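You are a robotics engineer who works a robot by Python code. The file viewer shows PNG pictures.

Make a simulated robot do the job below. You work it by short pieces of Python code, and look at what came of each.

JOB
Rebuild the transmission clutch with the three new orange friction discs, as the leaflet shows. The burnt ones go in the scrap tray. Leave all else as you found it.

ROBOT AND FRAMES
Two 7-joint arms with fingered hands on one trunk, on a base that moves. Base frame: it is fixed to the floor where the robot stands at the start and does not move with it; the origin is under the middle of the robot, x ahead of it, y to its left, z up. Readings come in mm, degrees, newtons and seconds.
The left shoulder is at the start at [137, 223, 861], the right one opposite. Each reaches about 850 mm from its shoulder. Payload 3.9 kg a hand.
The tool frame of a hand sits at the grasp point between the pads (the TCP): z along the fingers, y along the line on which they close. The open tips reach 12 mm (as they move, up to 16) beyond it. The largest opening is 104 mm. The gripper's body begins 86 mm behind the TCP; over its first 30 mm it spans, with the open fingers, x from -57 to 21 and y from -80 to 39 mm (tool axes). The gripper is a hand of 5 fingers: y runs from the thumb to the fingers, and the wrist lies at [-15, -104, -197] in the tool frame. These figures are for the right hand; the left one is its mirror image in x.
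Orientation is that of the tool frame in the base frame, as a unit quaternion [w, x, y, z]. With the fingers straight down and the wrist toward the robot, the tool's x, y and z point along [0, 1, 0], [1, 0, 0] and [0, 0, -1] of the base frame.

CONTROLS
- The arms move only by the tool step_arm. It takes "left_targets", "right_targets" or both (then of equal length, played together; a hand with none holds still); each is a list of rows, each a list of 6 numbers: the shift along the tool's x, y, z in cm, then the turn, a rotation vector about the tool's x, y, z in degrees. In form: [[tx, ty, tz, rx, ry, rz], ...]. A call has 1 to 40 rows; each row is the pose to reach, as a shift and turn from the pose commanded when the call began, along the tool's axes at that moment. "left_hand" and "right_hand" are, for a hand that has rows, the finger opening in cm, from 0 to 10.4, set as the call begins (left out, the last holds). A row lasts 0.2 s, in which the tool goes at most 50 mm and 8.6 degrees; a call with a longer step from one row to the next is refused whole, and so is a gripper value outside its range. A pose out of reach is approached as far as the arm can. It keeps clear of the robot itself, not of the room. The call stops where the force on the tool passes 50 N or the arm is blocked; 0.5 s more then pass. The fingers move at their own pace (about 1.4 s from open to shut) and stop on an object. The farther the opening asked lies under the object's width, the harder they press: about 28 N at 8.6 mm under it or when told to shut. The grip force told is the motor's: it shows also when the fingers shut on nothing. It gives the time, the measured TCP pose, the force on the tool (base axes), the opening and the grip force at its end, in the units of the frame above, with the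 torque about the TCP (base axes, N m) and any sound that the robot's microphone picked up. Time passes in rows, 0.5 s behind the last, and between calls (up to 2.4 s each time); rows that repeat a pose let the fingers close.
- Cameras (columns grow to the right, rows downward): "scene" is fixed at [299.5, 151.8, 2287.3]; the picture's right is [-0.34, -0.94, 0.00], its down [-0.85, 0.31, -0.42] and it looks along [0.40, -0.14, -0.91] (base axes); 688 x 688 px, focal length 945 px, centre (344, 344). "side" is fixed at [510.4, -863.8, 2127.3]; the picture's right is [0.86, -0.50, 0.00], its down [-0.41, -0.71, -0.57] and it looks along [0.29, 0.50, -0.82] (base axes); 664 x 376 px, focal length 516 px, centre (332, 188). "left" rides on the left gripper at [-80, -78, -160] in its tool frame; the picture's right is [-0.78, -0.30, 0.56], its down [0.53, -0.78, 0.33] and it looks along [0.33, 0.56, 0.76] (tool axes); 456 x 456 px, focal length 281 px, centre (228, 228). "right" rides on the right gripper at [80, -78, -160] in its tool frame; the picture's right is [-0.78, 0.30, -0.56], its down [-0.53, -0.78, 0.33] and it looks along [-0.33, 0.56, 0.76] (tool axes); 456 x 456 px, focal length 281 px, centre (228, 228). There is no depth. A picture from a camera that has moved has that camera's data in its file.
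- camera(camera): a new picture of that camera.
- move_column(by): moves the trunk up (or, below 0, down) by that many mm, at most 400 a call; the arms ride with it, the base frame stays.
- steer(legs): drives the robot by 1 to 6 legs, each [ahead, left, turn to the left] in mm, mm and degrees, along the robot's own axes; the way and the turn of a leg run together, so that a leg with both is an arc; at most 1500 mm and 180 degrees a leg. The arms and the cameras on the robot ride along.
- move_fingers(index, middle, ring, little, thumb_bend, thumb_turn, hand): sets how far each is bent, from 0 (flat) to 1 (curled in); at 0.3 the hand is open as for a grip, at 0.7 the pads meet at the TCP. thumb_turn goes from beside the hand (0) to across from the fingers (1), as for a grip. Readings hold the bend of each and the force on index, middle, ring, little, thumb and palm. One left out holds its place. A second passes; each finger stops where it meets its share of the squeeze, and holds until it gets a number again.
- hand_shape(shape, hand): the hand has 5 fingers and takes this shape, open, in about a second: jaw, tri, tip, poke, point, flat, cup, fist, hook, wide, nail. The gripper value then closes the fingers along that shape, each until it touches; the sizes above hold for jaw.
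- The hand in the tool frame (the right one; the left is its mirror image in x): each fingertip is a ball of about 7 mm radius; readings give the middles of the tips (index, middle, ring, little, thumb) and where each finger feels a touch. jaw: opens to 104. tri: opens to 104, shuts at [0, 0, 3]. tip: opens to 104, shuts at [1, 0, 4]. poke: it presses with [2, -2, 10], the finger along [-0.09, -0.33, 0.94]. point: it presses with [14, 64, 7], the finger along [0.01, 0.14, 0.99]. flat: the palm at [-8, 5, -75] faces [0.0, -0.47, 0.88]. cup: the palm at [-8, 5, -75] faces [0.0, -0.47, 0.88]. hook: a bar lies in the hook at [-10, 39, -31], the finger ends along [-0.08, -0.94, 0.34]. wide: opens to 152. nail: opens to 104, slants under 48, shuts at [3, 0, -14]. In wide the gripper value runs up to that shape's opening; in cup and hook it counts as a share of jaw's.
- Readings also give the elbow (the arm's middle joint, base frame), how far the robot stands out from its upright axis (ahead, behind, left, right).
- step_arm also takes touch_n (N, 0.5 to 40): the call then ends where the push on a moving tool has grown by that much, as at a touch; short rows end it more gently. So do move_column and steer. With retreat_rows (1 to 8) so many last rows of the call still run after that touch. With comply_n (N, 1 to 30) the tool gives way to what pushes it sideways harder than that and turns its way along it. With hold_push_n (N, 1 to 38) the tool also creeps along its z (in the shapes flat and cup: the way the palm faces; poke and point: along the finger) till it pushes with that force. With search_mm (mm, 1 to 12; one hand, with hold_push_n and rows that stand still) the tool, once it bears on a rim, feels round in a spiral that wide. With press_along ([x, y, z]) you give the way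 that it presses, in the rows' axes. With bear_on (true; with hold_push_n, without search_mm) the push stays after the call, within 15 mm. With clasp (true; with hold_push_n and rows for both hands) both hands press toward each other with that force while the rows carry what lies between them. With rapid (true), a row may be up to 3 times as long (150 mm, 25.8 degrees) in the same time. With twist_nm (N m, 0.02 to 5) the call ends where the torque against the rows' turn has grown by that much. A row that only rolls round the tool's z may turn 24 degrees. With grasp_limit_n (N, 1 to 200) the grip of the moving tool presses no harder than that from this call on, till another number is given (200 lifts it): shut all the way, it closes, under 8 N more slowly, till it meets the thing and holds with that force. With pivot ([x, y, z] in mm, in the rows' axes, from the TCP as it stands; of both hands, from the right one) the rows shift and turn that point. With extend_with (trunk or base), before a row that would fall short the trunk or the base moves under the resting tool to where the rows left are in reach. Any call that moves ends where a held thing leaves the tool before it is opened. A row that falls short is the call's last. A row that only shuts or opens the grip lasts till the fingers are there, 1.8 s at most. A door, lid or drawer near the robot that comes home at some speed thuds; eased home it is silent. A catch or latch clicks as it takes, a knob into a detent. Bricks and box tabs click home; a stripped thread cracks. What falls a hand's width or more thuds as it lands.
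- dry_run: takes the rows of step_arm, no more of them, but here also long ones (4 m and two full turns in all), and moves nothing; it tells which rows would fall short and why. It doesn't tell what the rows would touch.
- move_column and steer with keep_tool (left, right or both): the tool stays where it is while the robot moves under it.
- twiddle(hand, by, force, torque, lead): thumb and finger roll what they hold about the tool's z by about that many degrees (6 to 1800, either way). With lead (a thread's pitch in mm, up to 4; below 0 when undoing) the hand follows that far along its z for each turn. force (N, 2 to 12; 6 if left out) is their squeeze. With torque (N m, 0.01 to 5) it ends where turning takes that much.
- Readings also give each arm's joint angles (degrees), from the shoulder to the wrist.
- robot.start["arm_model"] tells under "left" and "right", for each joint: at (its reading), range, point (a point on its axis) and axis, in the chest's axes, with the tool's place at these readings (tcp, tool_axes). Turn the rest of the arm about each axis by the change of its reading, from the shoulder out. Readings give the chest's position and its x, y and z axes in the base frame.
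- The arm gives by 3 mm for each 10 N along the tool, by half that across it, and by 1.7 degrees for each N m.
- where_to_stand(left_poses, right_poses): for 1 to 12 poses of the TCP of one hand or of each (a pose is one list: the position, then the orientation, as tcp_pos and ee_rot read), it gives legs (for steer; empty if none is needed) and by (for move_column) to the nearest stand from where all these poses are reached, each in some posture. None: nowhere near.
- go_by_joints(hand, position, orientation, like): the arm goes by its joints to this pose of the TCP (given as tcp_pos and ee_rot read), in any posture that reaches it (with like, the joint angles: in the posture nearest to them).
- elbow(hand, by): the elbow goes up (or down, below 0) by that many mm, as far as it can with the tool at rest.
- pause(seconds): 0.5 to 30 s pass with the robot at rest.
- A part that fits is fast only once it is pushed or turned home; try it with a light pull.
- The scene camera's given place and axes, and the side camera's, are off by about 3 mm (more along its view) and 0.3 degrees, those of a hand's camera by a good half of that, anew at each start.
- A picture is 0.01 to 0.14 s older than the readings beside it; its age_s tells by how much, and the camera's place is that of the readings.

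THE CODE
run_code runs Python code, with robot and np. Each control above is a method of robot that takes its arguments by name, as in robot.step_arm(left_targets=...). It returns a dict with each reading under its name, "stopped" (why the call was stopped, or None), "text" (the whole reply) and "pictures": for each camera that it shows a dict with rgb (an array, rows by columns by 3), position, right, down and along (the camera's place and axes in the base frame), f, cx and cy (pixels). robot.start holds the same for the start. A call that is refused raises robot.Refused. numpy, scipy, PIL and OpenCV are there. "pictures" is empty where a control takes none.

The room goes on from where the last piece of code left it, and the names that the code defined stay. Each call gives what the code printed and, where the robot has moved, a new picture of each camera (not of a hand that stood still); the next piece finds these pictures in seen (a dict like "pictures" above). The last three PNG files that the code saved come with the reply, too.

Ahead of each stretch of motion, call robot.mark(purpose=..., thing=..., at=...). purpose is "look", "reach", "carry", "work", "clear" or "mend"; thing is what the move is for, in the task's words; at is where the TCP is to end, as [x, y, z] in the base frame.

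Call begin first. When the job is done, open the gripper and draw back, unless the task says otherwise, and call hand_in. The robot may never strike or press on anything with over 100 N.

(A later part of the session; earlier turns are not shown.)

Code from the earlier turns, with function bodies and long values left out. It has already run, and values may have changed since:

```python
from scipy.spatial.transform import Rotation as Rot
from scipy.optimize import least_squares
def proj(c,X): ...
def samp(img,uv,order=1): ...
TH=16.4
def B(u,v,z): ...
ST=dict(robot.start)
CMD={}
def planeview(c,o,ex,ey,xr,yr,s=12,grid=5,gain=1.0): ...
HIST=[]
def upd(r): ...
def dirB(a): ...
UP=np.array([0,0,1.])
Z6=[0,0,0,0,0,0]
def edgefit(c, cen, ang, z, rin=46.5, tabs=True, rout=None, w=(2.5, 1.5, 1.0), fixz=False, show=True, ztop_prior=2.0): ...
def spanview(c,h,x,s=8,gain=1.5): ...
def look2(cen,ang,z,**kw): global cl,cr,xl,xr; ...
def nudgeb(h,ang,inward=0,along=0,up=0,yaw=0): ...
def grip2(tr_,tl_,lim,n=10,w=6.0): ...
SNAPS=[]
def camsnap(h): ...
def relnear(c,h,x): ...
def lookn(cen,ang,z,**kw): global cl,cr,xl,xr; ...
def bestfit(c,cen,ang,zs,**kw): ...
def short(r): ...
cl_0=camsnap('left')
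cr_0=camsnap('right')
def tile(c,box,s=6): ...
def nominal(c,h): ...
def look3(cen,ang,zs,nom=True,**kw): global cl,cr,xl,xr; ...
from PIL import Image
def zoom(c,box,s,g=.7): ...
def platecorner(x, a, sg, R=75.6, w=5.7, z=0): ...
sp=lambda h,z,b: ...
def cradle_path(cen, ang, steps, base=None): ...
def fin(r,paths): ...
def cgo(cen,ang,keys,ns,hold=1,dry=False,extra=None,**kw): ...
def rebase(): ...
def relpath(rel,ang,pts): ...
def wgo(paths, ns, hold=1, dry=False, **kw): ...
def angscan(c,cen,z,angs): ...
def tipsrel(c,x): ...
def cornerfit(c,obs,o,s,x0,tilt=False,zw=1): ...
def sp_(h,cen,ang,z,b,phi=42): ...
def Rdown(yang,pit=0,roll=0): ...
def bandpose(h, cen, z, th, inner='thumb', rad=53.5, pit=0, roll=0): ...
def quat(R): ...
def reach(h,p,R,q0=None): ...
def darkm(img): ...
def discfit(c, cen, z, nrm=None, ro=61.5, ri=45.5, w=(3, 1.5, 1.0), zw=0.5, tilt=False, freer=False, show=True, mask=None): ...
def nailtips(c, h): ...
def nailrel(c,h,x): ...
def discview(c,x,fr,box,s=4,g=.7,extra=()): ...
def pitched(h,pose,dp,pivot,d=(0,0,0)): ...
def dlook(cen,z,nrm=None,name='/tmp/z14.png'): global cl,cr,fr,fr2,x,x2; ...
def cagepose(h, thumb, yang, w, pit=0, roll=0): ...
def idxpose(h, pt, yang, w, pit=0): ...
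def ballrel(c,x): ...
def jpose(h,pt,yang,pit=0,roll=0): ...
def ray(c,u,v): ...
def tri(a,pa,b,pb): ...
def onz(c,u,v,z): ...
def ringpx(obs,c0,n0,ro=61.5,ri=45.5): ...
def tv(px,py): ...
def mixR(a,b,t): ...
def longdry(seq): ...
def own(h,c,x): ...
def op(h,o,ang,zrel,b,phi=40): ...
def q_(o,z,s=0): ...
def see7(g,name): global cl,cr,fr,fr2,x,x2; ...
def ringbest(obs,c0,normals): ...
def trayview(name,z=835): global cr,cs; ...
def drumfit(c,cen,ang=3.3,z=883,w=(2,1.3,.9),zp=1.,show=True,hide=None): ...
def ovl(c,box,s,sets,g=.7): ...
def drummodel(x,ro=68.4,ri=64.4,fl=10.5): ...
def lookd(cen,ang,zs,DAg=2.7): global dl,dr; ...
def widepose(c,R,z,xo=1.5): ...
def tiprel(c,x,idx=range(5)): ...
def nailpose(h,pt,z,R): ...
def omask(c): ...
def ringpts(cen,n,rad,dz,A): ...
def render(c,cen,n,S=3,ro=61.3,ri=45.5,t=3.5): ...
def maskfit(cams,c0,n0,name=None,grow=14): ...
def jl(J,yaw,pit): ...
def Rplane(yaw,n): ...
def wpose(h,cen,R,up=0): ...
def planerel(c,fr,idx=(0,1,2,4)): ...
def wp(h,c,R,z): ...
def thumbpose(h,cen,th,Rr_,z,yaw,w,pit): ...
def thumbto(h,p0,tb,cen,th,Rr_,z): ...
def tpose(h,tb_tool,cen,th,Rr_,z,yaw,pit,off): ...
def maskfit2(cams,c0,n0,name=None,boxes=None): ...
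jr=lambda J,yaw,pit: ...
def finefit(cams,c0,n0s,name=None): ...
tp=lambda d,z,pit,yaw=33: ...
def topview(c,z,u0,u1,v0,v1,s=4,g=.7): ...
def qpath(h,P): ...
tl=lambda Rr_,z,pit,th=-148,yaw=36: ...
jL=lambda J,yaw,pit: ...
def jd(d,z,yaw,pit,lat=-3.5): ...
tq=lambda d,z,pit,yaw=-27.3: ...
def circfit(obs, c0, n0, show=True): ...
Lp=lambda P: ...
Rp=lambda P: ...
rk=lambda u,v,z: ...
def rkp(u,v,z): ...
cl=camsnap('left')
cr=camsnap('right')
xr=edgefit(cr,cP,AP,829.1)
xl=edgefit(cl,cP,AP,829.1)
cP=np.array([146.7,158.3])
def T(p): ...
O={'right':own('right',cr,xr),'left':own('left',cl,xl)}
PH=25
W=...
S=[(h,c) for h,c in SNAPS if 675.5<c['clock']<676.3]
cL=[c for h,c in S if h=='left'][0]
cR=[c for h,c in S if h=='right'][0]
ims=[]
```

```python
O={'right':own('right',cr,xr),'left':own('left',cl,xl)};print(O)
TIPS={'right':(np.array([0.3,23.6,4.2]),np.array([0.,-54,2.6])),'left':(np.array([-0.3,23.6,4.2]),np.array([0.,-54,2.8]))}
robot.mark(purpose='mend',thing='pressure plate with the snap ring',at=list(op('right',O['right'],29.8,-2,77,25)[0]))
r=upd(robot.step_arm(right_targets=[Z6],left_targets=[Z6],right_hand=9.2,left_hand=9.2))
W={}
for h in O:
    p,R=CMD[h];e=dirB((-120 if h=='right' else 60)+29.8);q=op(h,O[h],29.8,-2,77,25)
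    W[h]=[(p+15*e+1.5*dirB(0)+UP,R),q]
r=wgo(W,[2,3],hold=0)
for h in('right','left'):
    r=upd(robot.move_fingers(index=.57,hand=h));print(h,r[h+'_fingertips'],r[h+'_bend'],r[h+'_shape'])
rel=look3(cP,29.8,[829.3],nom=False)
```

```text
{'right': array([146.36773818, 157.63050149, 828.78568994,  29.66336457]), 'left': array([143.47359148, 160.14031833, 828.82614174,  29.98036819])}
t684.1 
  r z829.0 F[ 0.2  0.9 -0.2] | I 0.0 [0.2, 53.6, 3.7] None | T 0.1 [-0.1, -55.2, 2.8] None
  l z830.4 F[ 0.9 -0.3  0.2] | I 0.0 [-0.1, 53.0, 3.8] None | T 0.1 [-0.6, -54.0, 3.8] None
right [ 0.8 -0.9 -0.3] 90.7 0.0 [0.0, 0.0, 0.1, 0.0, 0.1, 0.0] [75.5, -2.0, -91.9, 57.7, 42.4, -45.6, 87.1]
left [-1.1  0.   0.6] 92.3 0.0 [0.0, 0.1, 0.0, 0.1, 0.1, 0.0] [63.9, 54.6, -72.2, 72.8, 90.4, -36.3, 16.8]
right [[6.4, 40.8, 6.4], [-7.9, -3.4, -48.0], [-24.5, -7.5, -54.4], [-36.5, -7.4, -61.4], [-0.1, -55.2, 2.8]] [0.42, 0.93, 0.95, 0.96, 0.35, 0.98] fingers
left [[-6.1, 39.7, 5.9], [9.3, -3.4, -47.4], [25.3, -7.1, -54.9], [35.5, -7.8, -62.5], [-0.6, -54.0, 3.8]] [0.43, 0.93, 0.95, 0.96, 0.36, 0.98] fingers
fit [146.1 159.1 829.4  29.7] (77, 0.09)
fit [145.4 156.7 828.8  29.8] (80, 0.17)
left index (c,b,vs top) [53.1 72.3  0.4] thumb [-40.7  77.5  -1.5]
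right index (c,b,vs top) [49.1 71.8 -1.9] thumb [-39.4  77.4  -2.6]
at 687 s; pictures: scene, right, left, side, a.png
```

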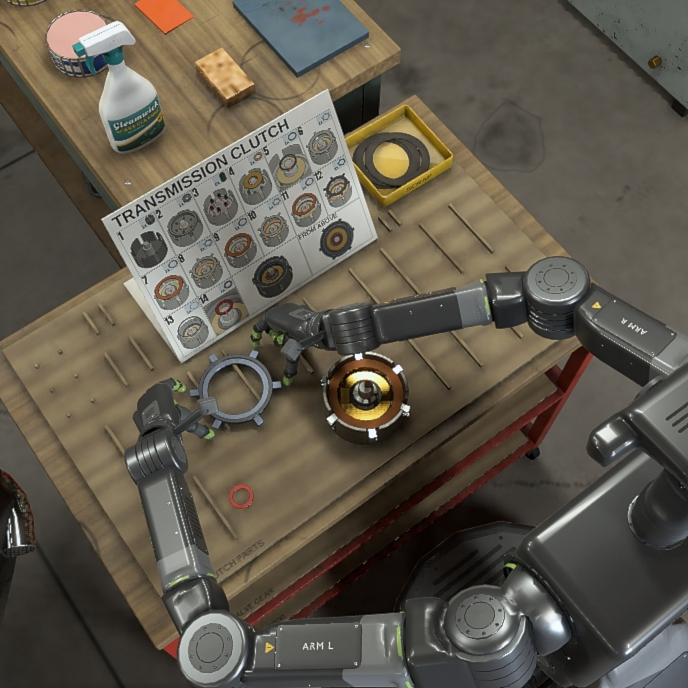

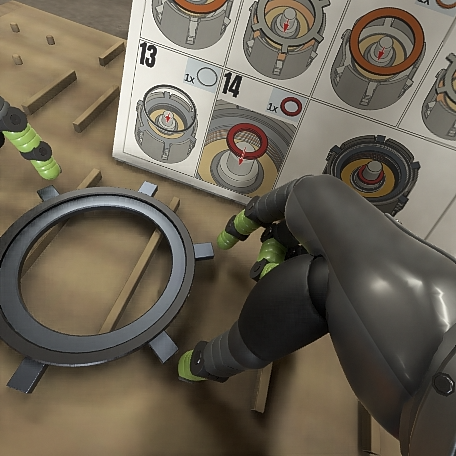

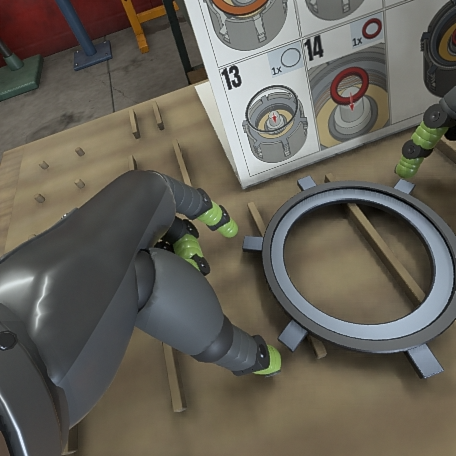

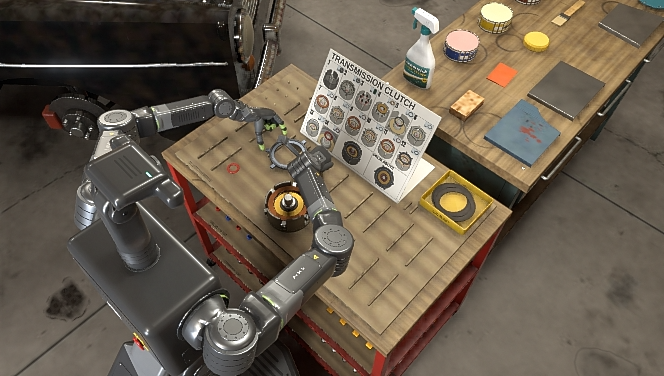

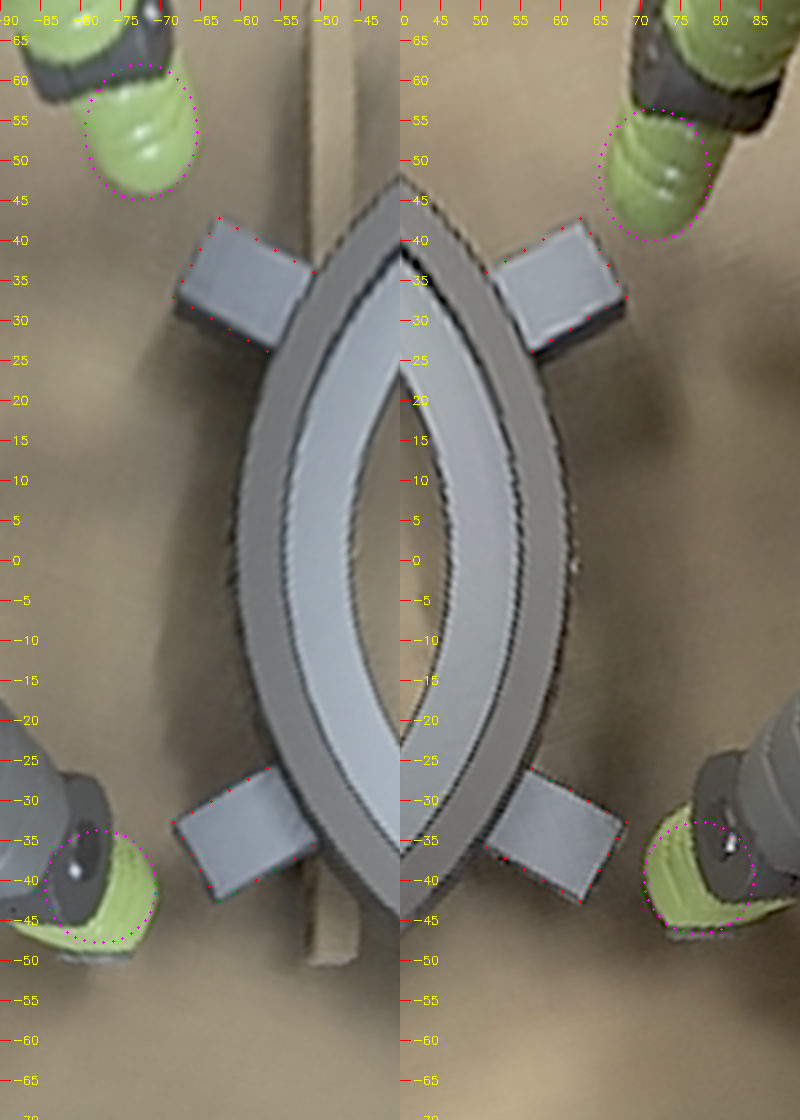

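```python
r=upd(robot.pause(seconds=2.0))
for h in('right','left'): print(h,r[h+'_fingertips'],r[h+'_bend'],r[h+'_finger forces'])
rel=look3(cP,29.8,[829.3],nom=False)
```

```text
right [[5.7, 33.3, 6.7], [-7.9, -3.4, -48.0], [-24.5, -7.5, -54.4], [-36.5, -7.4, -61.4], [-0.1, -55.2, 2.8]] [0.49, 0.93, 0.95, 0.96, 0.35, 0.98] [0.0, 0.0, 0.0, 0.0, 0.0, 0.0]
left [[-7.5, 31.0, 5.5], [9.3, -3.4, -47.4], [25.3, -7.1, -54.9], [35.5, -7.8, -62.5], [-0.6, -54.0, 3.8]] [0.5, 0.93, 0.95, 0.96, 0.36, 0.98] [0.0, 0.0, 0.0, 0.1, 0.0, 0.0]
fit [146.1 159.1 829.4  29.7] (77, 0.09)
fit [145.4 156.7 828.7  29.7] (80, 0.16)
left index (c,b,vs top) [44.3 71.2  1.2] thumb [-40.7  77.5  -1.5]
right index (c,b,vs top) [49.2 71.7 -1.8] thumb [-39.4  77.5  -2.5]
at 689 s; pictures: scene, left, side, a.png
```

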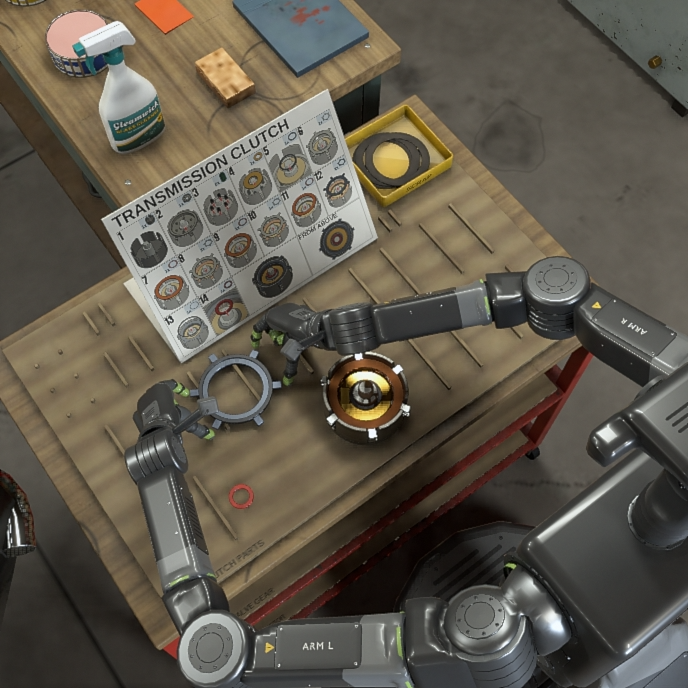

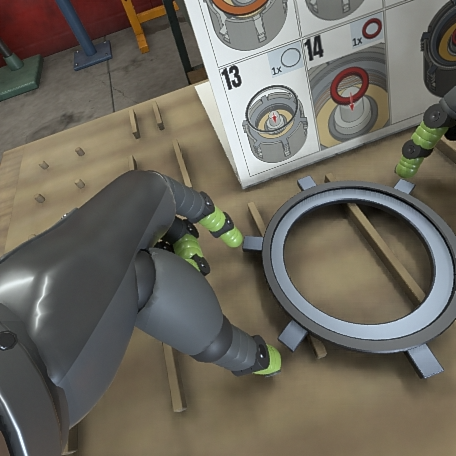

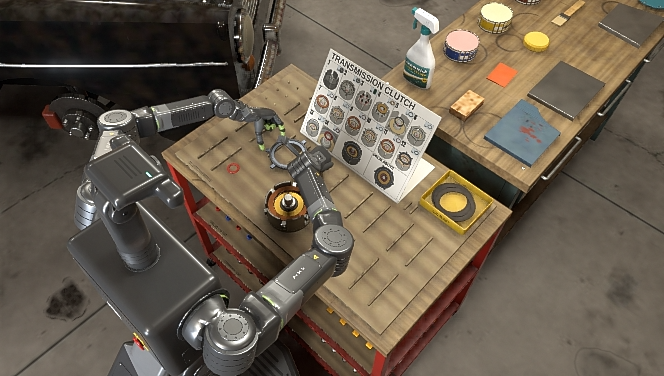

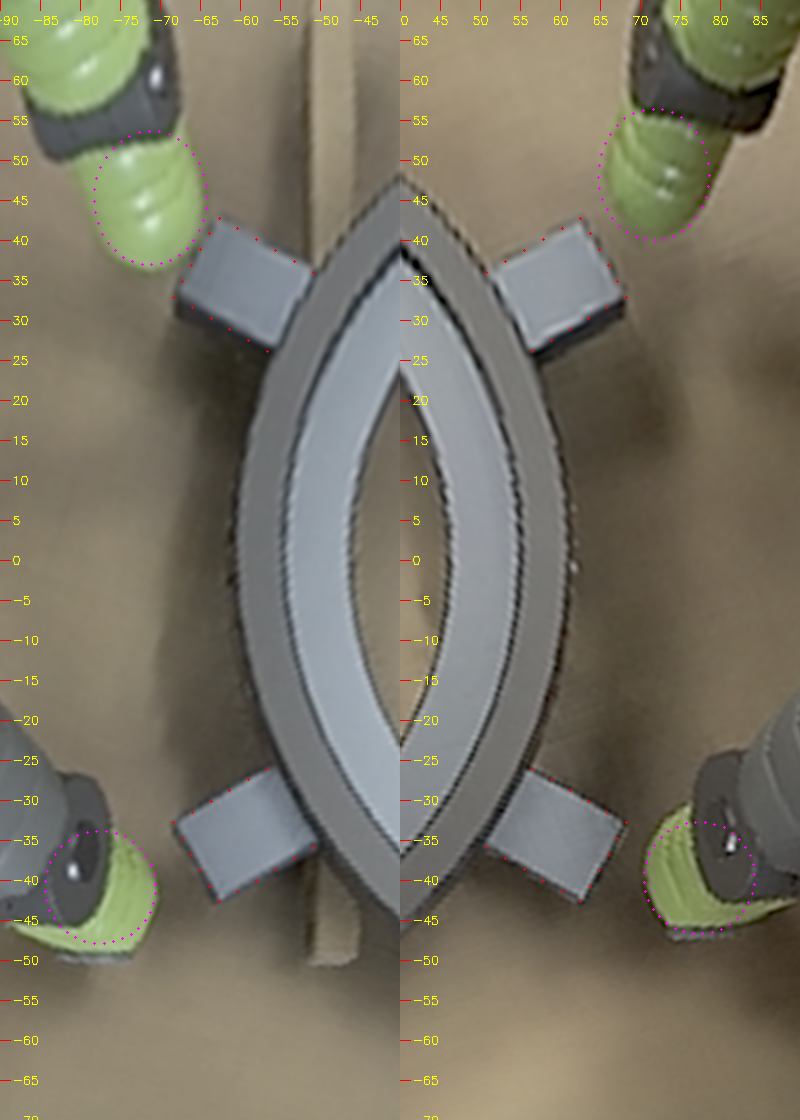

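```python
O={'right':own('right',cr,xr),'left':own('left',cl,xl)};print(O)
TIPS={'right':(np.array([6.,23.6,6.0]),np.array([0.,-54.5,2.8])),'left':(np.array([-6.3,23.6,6.0]),np.array([0.,-54.2,3.0]))}
W={h:[op(h,O[h],29.7,-3,77,25)] for h in O}
r=wgo(W,[2],hold=0,grasp_limit_n=12)
for h in('right','left'):
    r=upd(robot.move_fingers(index=.57,hand=h));print(h,r[h+'_fingertips'],r[h+'_bend'],r[h+'_shape'])
print(r['right_fingertips'])
rel=look3(cP,29.8,[829.3],nom=False)
```

```text
{'right': array([145.88004596, 158.18521859, 828.89146249,  29.74862967]), 'left': array([145.28472519, 158.86934468, 827.61193645,  29.71906521])}
t689.6 
  r z827.6 F[-0.8  0.2  0.5] | I 0.0 [6.3, 25.6, 3.7] None | T 0.1 [-0.1, -55.2, 2.8] None
  l z829.4 F[-0.2  0.6 -0.6] | I 0.0 [-6.0, 25.3, 4.1] None | T 0.0 [-0.6, -54.0, 3.8] None
right [-0.8 -0.   0.2] 65.8 0.1 [0.0, 0.0, 0.1, 0.0, 0.1, 0.0] [75.0, -2.0, -91.4, 59.2, 39.3, -49.1, 92.7]
left [-0.5 -0.3  1.9] 64.8 0.1 [0.0, 0.1, 0.0, 0.0, 0.0, 0.1] [64.4, 55.0, -73.6, 74.2, 84.8, -35.2, 26.1]
right [[6.6, 24.9, 4.5], [-7.9, -3.4, -48.0], [-24.5, -7.5, -54.4], [-36.5, -7.4, -61.4], [-0.1, -55.2, 2.8]] [0.56, 0.93, 0.95, 0.96, 0.35, 0.99] fingers
left [[-6.0, 25.3, 4.1], [9.3, -3.4, -47.4], [25.3, -7.1, -54.9], [35.5, -7.8, -62.5], [-0.6, -54.0, 3.8]] [0.56, 0.93, 0.95, 0.96, 0.36, 0.99] fingers
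[[6.6, 24.9, 4.5], [-7.9, -3.4, -48.0], [-24.5, -7.5, -54.4], [-36.5, -7.4, -61.4], [-0.1, -55.2, 2.8]]
fit [144.9 158.4 828.2  29.7] (81, 0.1)
fit [146.2 156.8 827.4  29.6] (76, 0.17)
left index (c,b,vs top) [40.  78.  -1.6] thumb [-39.5  76.3  -3.6]
right index (c,b,vs top) [39.2 76.5 -1. ] thumb [-41.1  77.   -3.1]
at 691 s; pictures: scene, right, left, side, a.png
```

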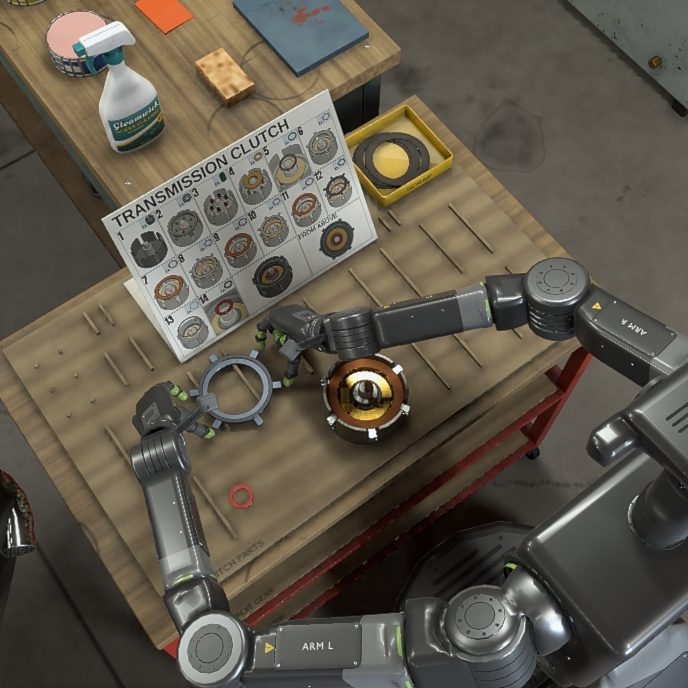

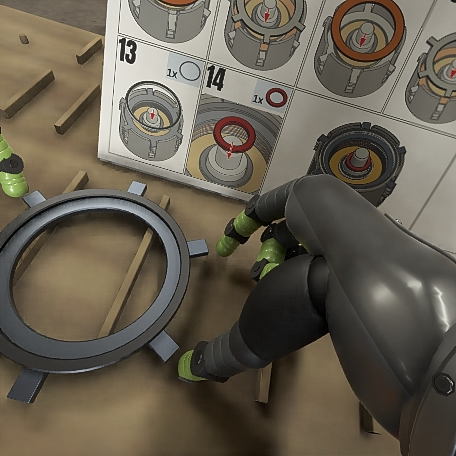

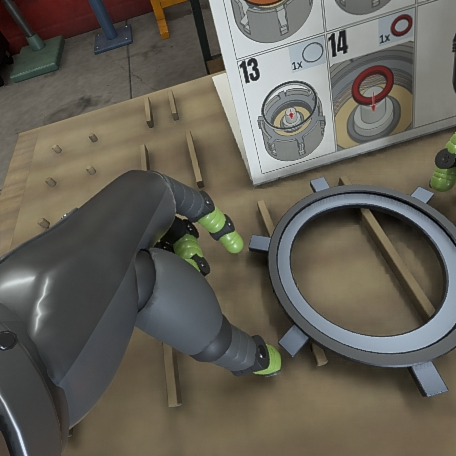

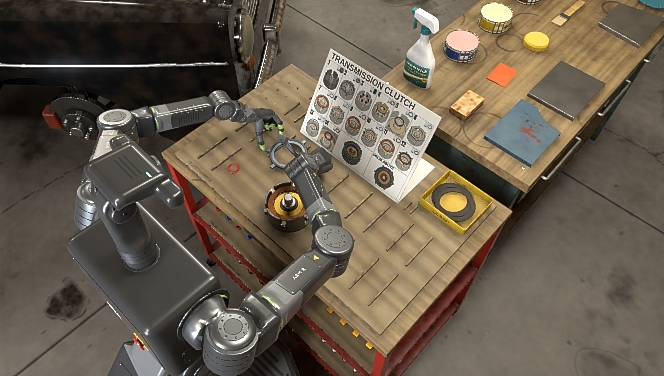

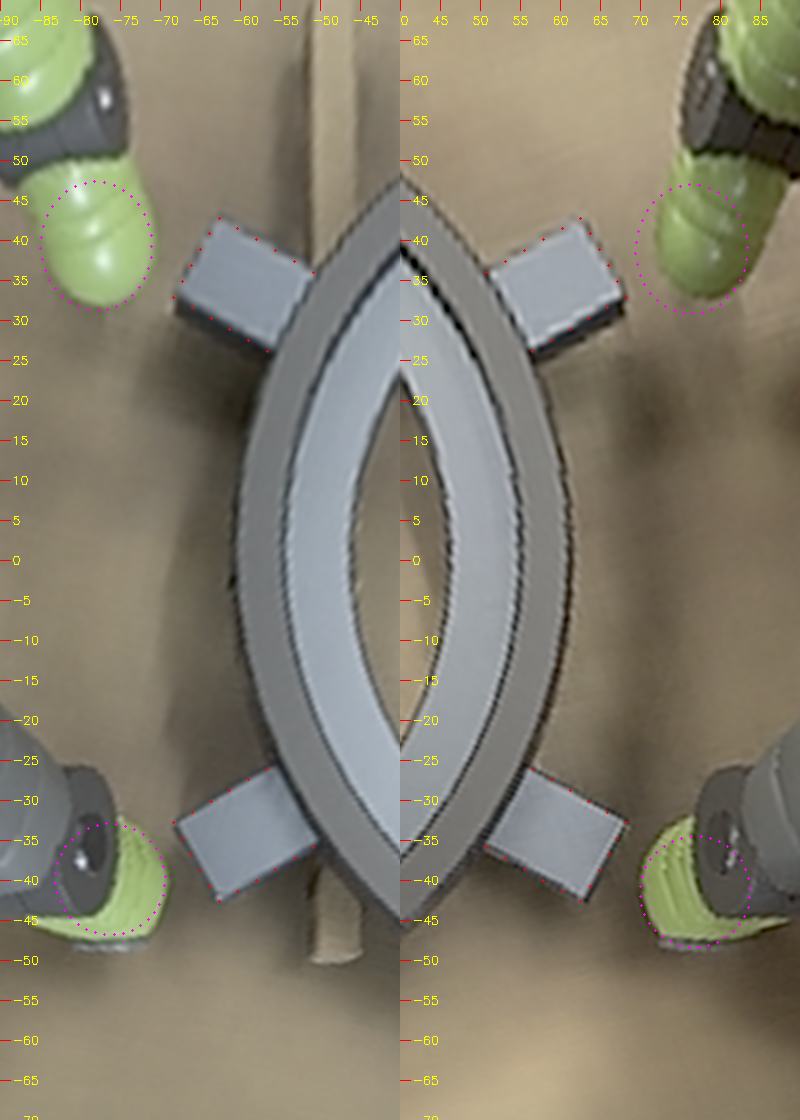

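```python
O={'right':own('right',cr,xr),'left':own('left',cl,xl)};print(O)
for h in O: O[h][:2]+=[-.8,0]
TIPS={'right':(np.array([5.3,25.3,4.1]),np.array([0.,-54.8,2.8])),'left':(np.array([-6.2,25.3,4.1]),np.array([-.3,-54.2,3.0]))}
W={h:[op(h,O[h],29.7,-6,76,25),op(h,O[h],29.7,-11,74.5,25)] for h in O}
r=wgo(W,[2,4],hold=0,touch_n=2)
rel=look3(cP,29.7,[828.8])
```

```text
{'right': array([147.23576428, 157.68694951, 828.64667327,  29.57837706]), 'left': array([145.9240999 , 158.98581553, 827.78304224,  29.69677133])}
t693.0 stopped in row 5 (left hand): the force on the tool changed by as much as was asked; the commanded pose now lies on the row's line, as far along as the tool got
  r z822.7 F[-0.3 -0.4  2.3] | I 2.5 [6.6, 24.9, 4.5] [1.4, 26.6, 12.6] | T 0.0 [-0.1, -55.2, 2.8] None
  l z822.6 F[-0.4 -0.8  1.7] | I 2.5 [-5.6, 23.7, 4.1] [-0.6, 26.2, 12.0] | T 0.0 [-0.6, -54.0, 3.8] None
right [-0.  -2.   4.2] 64.5 0.6 [2.5, 0.0, 0.0, 0.0, 0.0, 0.0] [74.4, -2.8, -91.0, 56.7, 41.3, -47.4, 90.0]
left [0.1 0.3 5.1] 63.7 1.1 [2.5, 0.1, 0.1, 0.0, 0.0, 0.1] [64.0, 53.8, -73.2, 72.2, 86.6, -36.0, 23.5]
fit [146.4 158.2 828.9  29.8] (81, 0.11)
fit [145.5 156.  828.9  29.6] (80, 0.18)
left index (c,b,vs top) [41.4 75.  -7.3] thumb [-38.3  75.2  -8. ]
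right index (c,b,vs top) [39.8 74.8 -8. ] thumb [-40.4  74.9  -8.3]
at 693 s; pictures: scene, right, left, side, a.png
```

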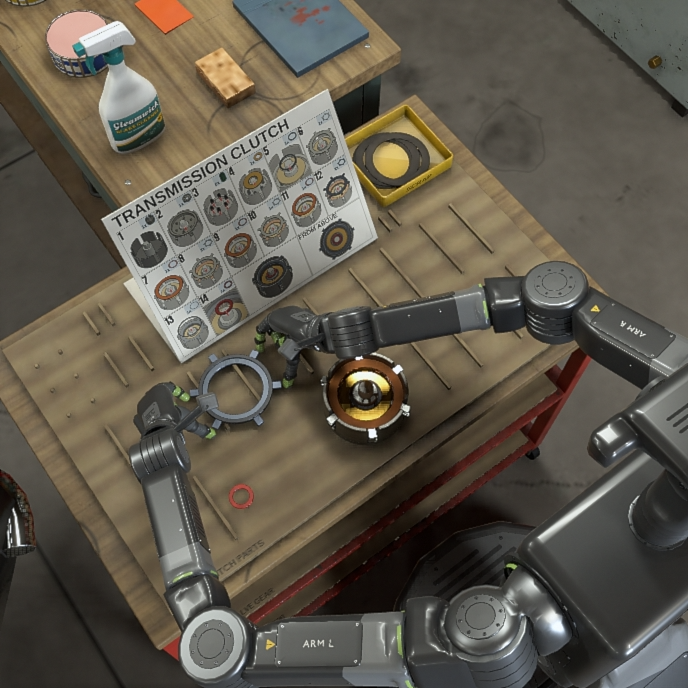

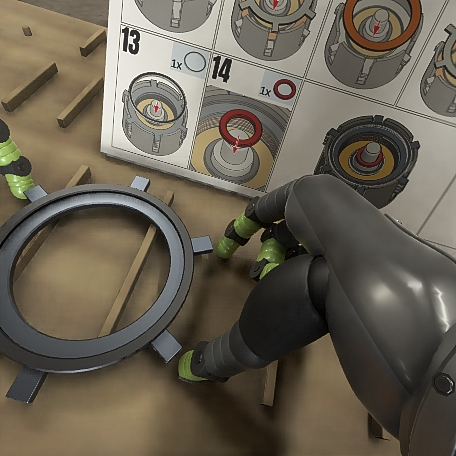

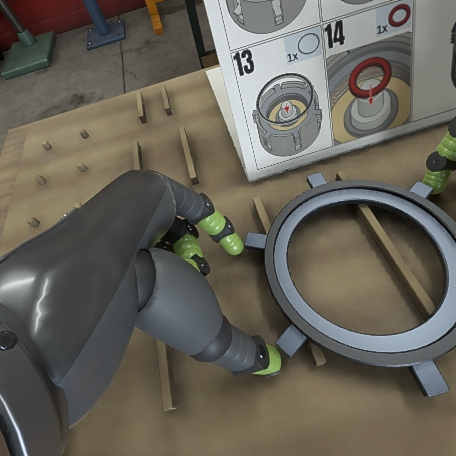

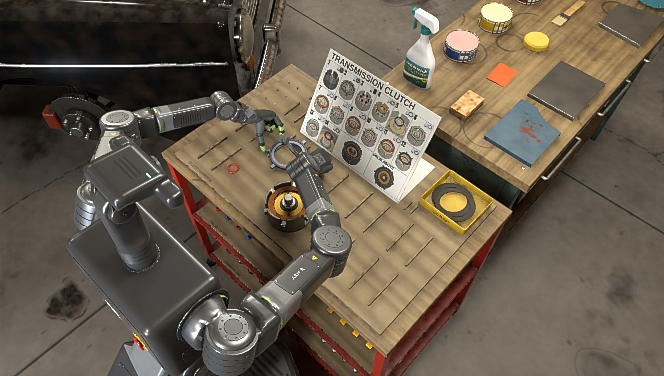

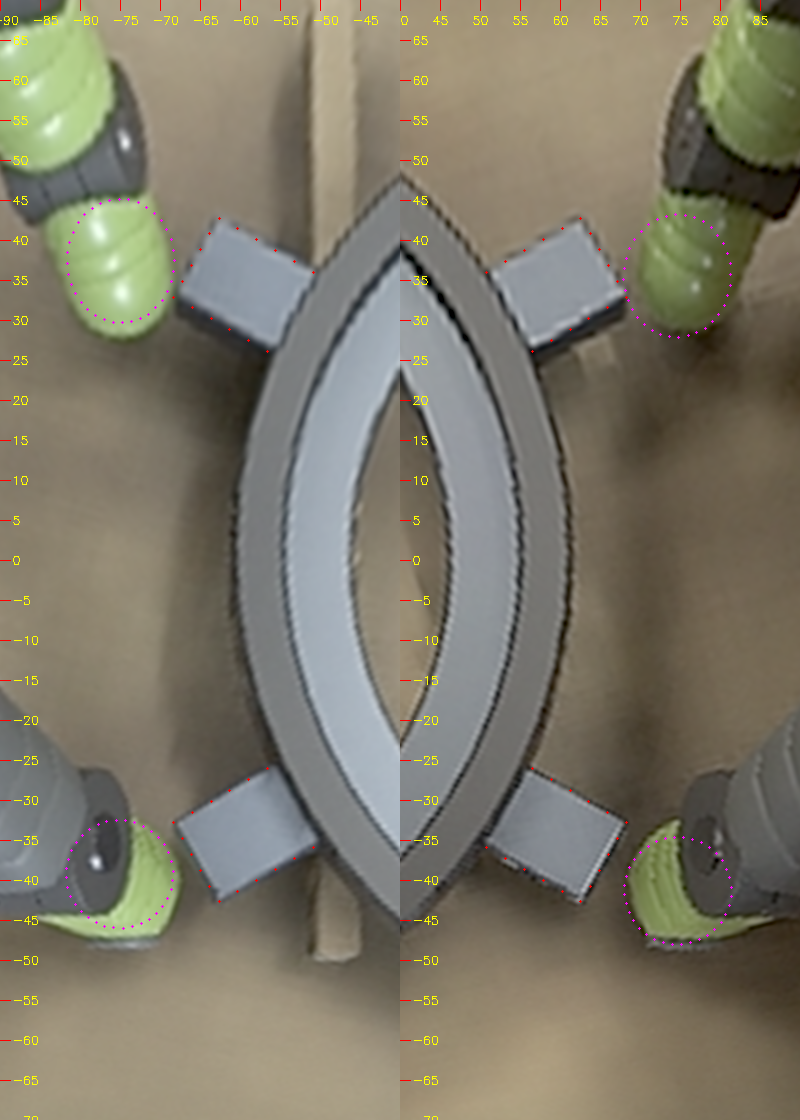

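```python
O={'right':own('right',cr,xr),'left':own('left',cl,xl)};print(O)
O['left'][:2]+=[-1.,0];O['right'][:2]+=[-.5,0]
TT=dict(TIPS)
TIPS={h:(TT[h][0],TT[h][1]-[0,0,1.2]) for h in TT}
W={h:[op(h,O[h],29.7,z,b,ph) for b,z,ph in((71.5,-7.4,25),(68.3,-7.3,26),(67.5,-6.3,33),(66.5,-2,41))] for h in O}
robot.mark(purpose='carry',thing='pressure plate with the snap ring',at=list(W['right'][-1][0]))
r=wgo(W,[2,2,3,3],hold=1)
TIPS=TT
rel=look3(cP,29.7,[829,832,835,838])
```

```text
{'right': array([146.78055826, 156.05937725, 830.02937115,  29.63671525]), 'left': array([143.7984966 , 158.73005941, 829.43600196,  29.75909879])}
t695.8 
  r z825.0 F[-1.5 -3.5 -1.4] | I 0.8 [5.0, 25.1, 4.2] [10.2, 22.0, 1.6] | T 3.8 [-5.1, -55.3, 1.3] [-0.5, -53.4, 3.6]
  l z823.6 F[ 0.9  4.2 -0.1] | I 3.5 [-7.6, 24.0, 4.6] [-10.3, 21.2, 5.7] | T 0.9 [0.7, -55.0, 2.6] [-4.5, -51.5, 6.0]
right [-0.2 -1.8 -4.1] 66.4 2.4 [0.8, 0.1, 0.0, 0.0, 3.8, 0.0] [68.6, 2.7, -86.0, 61.1, 36.0, -35.5, 96.2]
left [ 0.4  2.4 -2.9] 64.5 2.6 [3.5, 0.0, 0.2, 1.6, 0.9, 0.1] [55.7, 53.0, -62.6, 66.6, 108.4, -36.4, 6.9]
fit [147.3 161.5 838.5  27.2] (35, 0.22)
fit [142.5 153.3 834.   29.6] (69, 0.36)
left index (c,b,vs top) [ 32.3  68.  -14.2] thumb [-47.2  63.1 -14.5]
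right index (c,b,vs top) [42.4 65.9 -9.7] thumb [-37.8  66.  -10.6]
at 696 s; pictures: scene, right, left, side, a.png
```

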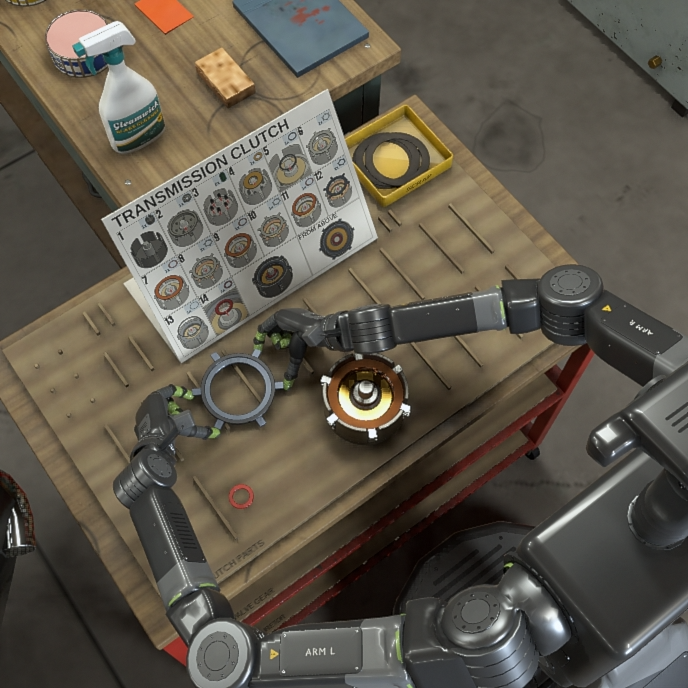

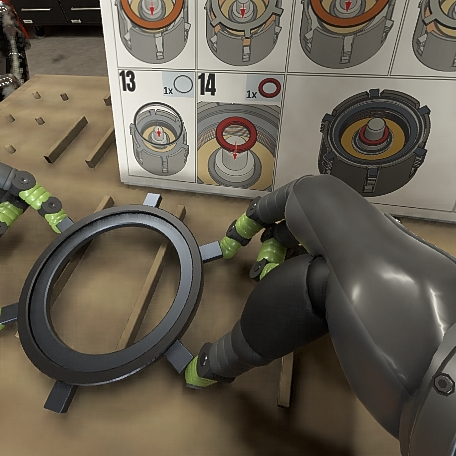

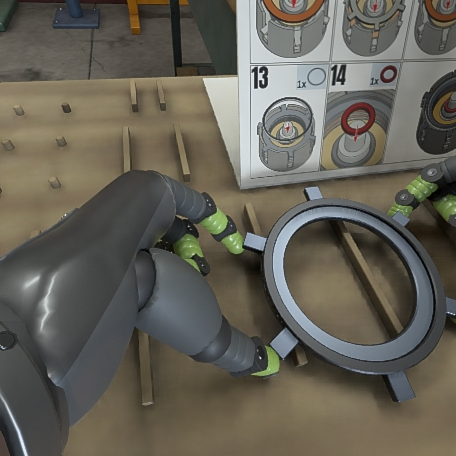

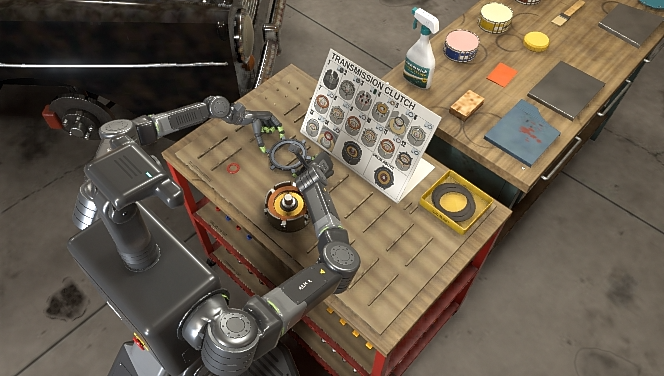

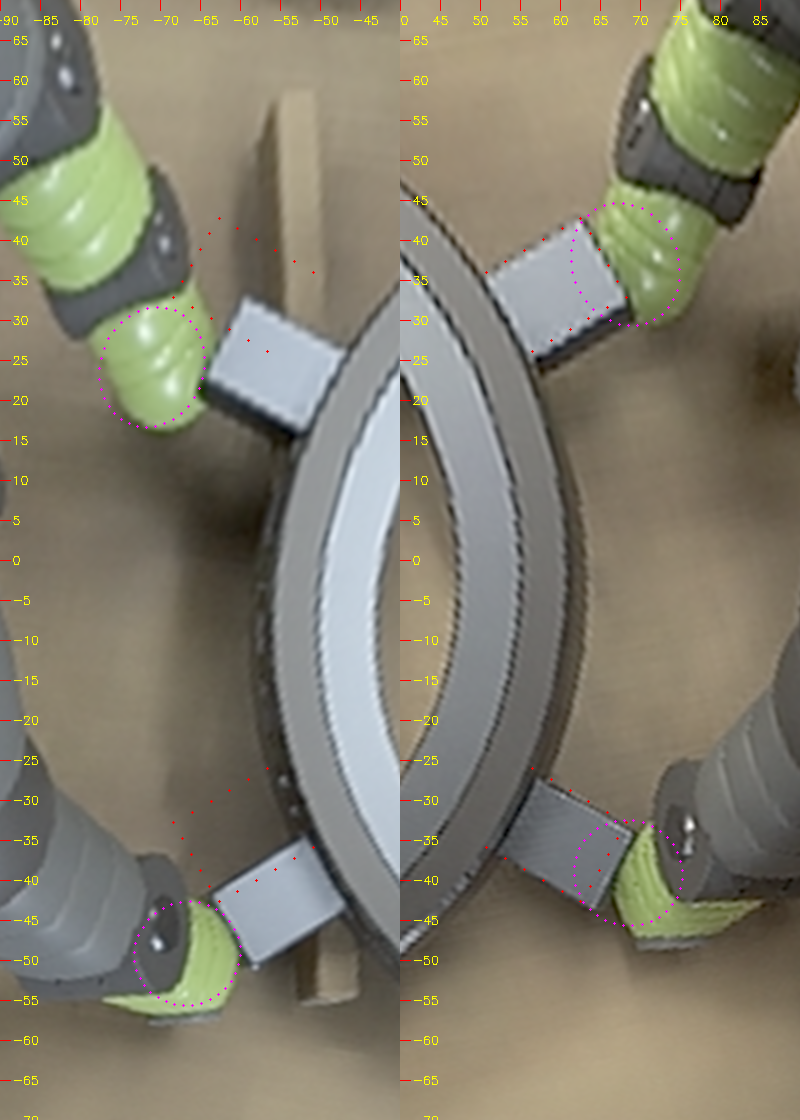

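```python
def look4(cen,ang,zs):
    global cl,cr,xl,xr
    cl=camsnap('left');cr=camsnap('right');out=[]
    for c,dv in((cl,1),(cr,-1)):
        best=None
        for z in zs:
            import io,contextlib
            buf=io.StringIO()
            with contextlib.redirect_stdout(buf): x=edgefit(c,np.array(cen)+[0,dv],ang,z,w=(4,2.5,1.5,1),ztop_prior=5)
            t=buf.getvalue().split();sc=int(t[-3])/(float(t[-1])+.15)
            if best is None or sc>best[0]: best=(sc,x,t[-3],t[-1])
        print('fit',best[1].round(1),best[2:]);out.append(best[1])
    xl,xr=out
    a,rl=spanview(cl,'left',xl);b,rr=spanview(cr,'right',xr)
    Image.fromarray(np.hstack([a,b])).save('/tmp/a.png')
    for c,xx in((cl,xl),(cr,xr)):
        x,fr=discfit(c,xx[:2],xx[2]+3,ro=61.5,ri=55.5,w=(2,1.3,.7),zw=1,tilt=True)
look4((143,155),29.5,[829,832,835])
print(ST['left_touch'],ST['right_bend'],ST['left_bend'])
```

```text
fit [141.6 155.9 830.7  28.8] ('61', '0.24')
fit [142.2 152.8 833.6  29.6] ('68', '0.31')
left index (c,b,vs top) [38.6 71.3 -5.7] thumb [-40.8  71.1  -6.9]
right index (c,b,vs top) [42.5 65.5 -9.5] thumb [-38.4  70.2 -12.3]
disc [141.3 154.7 832.2] slope [ 0.4 -0.7] r [61.5 55.5] n 119 mad 0.21
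disc [141.9 153.9 834.3] slope [-4.1  0.8] r [61.5 55.5] n 132 mad 0.1
[[-10.3, 21.2, 5.7], None, None, [50.6, 15.3, -39.0], [-4.5, -51.5, 6.0]] [0.56, 0.93, 0.95, 0.96, 0.34, 1.0] [0.56, 0.93, 0.95, 0.96, 0.36, 0.99]
at 696 s; pictures: a.png
```

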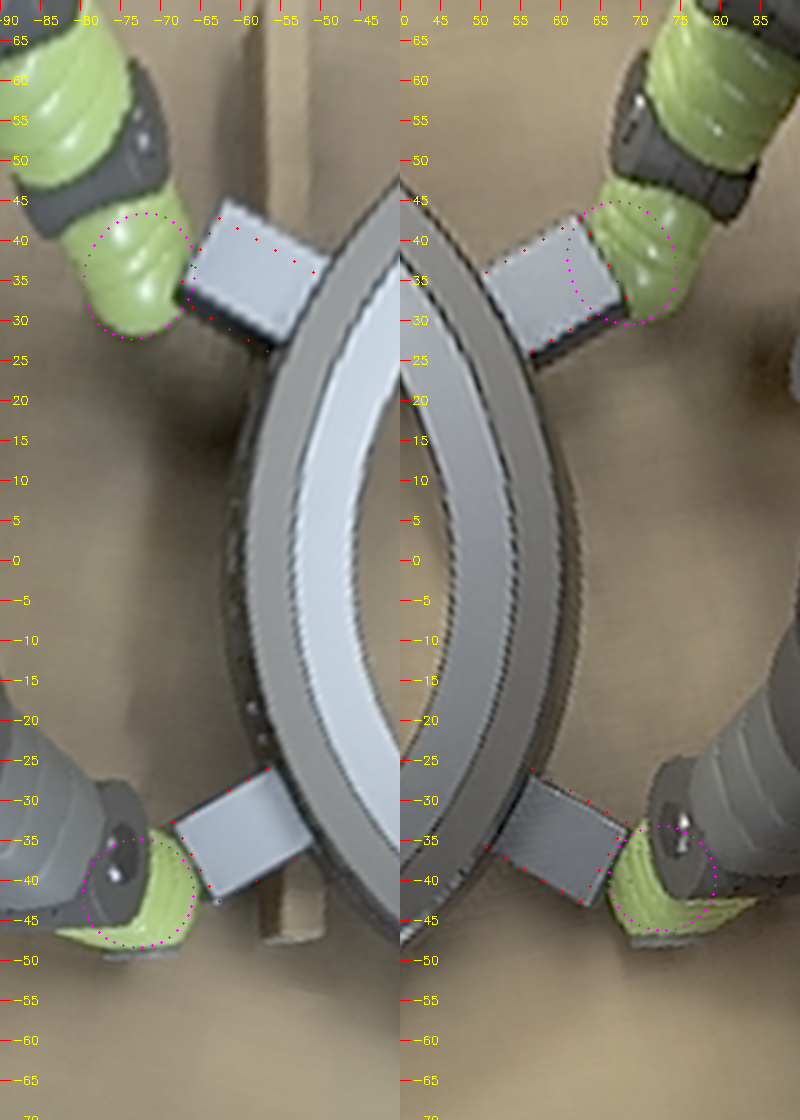

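```python
def pose6(c,x0,w=(3,2,1.3,.9),ring=True,show=True,tp=1.5):
    x=np.array(list(x0)+[0]*(8-len(x0)),float);xi=x.copy()  # u,v,z,ang,slope u,slope v (deg), ring du,dv
    P=[];N=[];K=[]
    for a in range(30,390,60):
        e=np.array([np.cos(np.radians(a)),np.sin(np.radians(a)),0]);t=np.array([-e[1],e[0],0])
        for s in np.linspace(-4,4,6): P.append(75.6*e+s*t);N.append(e);K.append(0)
        for s in np.linspace(67,74,5):
            for sg in(1,-1): P.append(s*e+sg*5.7*t);N.append(sg*t);K.append(0)
    for a in np.radians(np.arange(0,360,4.)):
        e=np.array([np.cos(a),np.sin(a),0]);P.append(46.5*e);N.append(-e);K.append(0)
        if ring: P+=[61.5*e+[0,0,3],55.5*e+[0,0,3]];N+=[e,-e];K+=[1,1]
    P=np.array(P);N=np.array(N);K=np.array(K);RB=Rot.from_euler('z',TH,degrees=True)
    def fr(x): return B(*x[:3]),RB*Rot.from_euler('yx',[x[4],-x[5]],degrees=True)*Rot.from_euler('z',x[3],degrees=True)
    def mod(x): o,R=fr(x);return o+R.apply(P+K[:,None]*[x[6],x[7],0]),R.apply(N),R.apply([0,0,1])
    for ww in w:
        Pw,Nw,n=mod(x);V=c['position']-Pw;V/=np.linalg.norm(V,axis=1)[:,None];ok=(Nw*V).sum(1)<.08
        s=np.linspace(-ww-.6,ww+.6,41);X=Pw[:,None]+s[None,:,None]*Nw[:,None]
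        uv=proj(c,X.reshape(-1,3)).reshape(len(P),len(s),2);H,W=c['rgb'].shape[:2];ok&=((uv>2)&(uv<[W-2,H-2])).all((1,2))
        I=np.sqrt(np.clip(samp(c['rgb'],uv,3),1,255).astype(float));k=max(1,int(round(.45/(s[1]-s[0]))));G=np.linalg.norm(I[:,2*k:]-I[:,:-2*k],axis=2);sm=s[k:-k]
        j=(G*np.exp(-(sm/ww)**2/2)).argmax(1);m=G[np.arange(len(P)),j];ok&=(m>.8)&(j>0)&(j<len(sm)-1)
        D=Pw+sm[j][:,None]*Nw-c['position']
        def f(y):
            P2,N2,n=mod(y);Q=c['position']+D*(((P2-c['position'])@n)/(D@n))[:,None]
            return np.r_[((Q-P2)*N2).sum(1)[ok],(y[2]-xi[2])*.05,(y[4:6]-xi[4:6])*.05/tp,(y[6:]-xi[6:])*.1]
        r=least_squares(f,x,loss='soft_l1',f_scale=.2);x=r.x
    o,R=fr(x);mad=np.median(np.abs(r.fun))
    if show:
        print('pose',np.round(x,1),'n',ok.sum(),'mad %.2f'%mad)
        for nm,i in(('I',0),('T',4)):
            d=R.inv().apply(c['tips'][i]-o);th=np.degrees(np.arctan2(d[1],d[0]));a=np.radians(round((th-30)/60)*60+30)
            print('   %s r %.1f lat %.1f z %.1f'%(nm,d[0]*np.cos(a)+d[1]*np.sin(a),-d[0]*np.sin(a)+d[1]*np.cos(a),d[2]))
    return x,ok.sum()/(mad+.1)
def best6(c,cen,ang,zs,tilts=((0,0),)):
    L=[pose6(c,[cen[0],cen[1],z,ang,*t],show=False) for z in zs for t in tilts];x=max(L,key=lambda l:l[1])[0];return pose6(c,x,w=(1.3,.9))[0]
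xl6=best6(cl,(141.6,155.5),29,[831,833],((0,0),(-3,0),(-2,2)));xr6=best6(cr,(142,153.5),29.3,[831,833],((0,0),(-3,0),(-2,2)))
S=[(h,c) for h,c in SNAPS if 675.5<c['clock']<676.3]
for h,c in S: best6(c,(147.2,157.5),29.5,[829])
```

```text
pose [ 1.417e+02  1.560e+02  8.321e+02  2.910e+01 -4.100e+00  5.000e-01
 -8.000e-01 -1.000e+00] n 193 mad 0.10
   I r 80.6 lat 2.4 z -9.5
   T r 82.2 lat -0.1 z -4.9
pose [ 1.423e+02  1.532e+02  8.314e+02  2.930e+01 -4.100e+00  8.000e-01
  2.000e-01  7.000e-01] n 201 mad 0.15
   I r 77.8 lat 3.7 z -11.2
   T r 80.6 lat 1.8 z -8.2
pose [ 1.476e+02  1.589e+02  8.297e+02  2.960e+01 -1.000e-01 -1.000e-01
 -3.000e-01 -1.100e+00] n 202 mad 0.14
   I r 81.8 lat 2.4 z -6.2
   T r 80.9 lat -2.2 z -6.5
pose [ 1.469e+02  1.561e+02  8.279e+02  2.960e+01  0.000e+00 -0.000e+00
  5.000e-01  4.000e-01] n 202 mad 0.14
   I r 81.0 lat -0.3 z -6.1
   T r 79.7 lat 3.1 z -6.3
at 696 s; pictures: none, as the robot has not moved
```

```python
ims=[]
for c,h in((cl_0,'left'),(cr_0,'right')):
    x=best6(c,(-.8,-3.5),0.4,[887,890,893]);a,_=spanview(c,h,x[:4]);ims.append(a)
Image.fromarray(np.hstack(ims)).save('k90.png')
S=[(h,c) for h,c in SNAPS if 680.5<c['clock']<681.5]
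for h,c in S: best6(c,(146.6,157.3),29.7,[829])
S2=[(h,c) for h,c in SNAPS if 654.5<c['clock']<655.5]
for h,c in S2: best6(c,(151,167.4),30.9,[849.5])
Image.fromarray(np.vstack([np.hstack([zoom(cl_0,(186,186,316,396),4),zoom(cr_0,(150,186,280,396),4),zoom(S[0][1],(186,186,316,396),4),zoom(S[1][1],(150,186,280,396),4)])])).save('k91.png')
```

```text
pose [-6.000e-01 -5.000e+00  8.867e+02  8.000e-01 -1.000e-01 -4.000e-01
 -1.100e+00  3.600e+00] n 76 mad 0.21
   I r 80.3 lat -6.9 z -19.7
   T r 80.5 lat 14.8 z -16.1
left index (c,b,vs top) [-34.2  73.1 -19.2] thumb [-53.1  62.4 -15.7]
pose [-3.00e-01 -4.20e+00  8.82e+02  4.00e-01 -7.30e+00 -8.00e-01 -1.80e+00
  1.20e+00] n 117 mad 0.26
   I r 70.8 lat 3.9 z -12.2
   T r 74.0 lat -8.8 z -8.7
right index (c,b,vs top) [ 40.1  58.5 -12.4] thumb [ 30.3  67.8 -10.7]
pose [ 1.472e+02  1.584e+02  8.289e+02  2.990e+01  1.000e-01 -1.000e-01
 -1.000e-01 -1.000e+00] n 195 mad 0.09
   I r 73.3 lat -12.0 z -3.5
   T r 72.9 lat 11.5 z -3.8
pose [ 1.460e+02  1.560e+02  8.301e+02  2.960e+01  1.000e-01  3.000e-01
  6.000e-01 -0.000e+00] n 202 mad 0.12
   I r 72.2 lat 11.7 z -3.1
   T r 74.5 lat -12.4 z -3.5
pose [ 1.516e+02  1.683e+02  8.500e+02  3.090e+01 -1.000e-01  4.000e-01
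 -1.100e+00 -1.600e+00] n 194 mad 0.09
   I r 75.7 lat -11.2 z -8.2
   T r 76.4 lat 12.4 z -7.0
pose [ 1.501e+02  1.663e+02  8.481e+02  3.090e+01  3.000e-01  9.000e-01
 -5.000e-01 -6.000e-01] n 191 mad 0.14
   I r 74.9 lat 10.0 z -8.3
   T r 74.9 lat -12.8 z -7.6
at 696 s; pictures: k90.png
```

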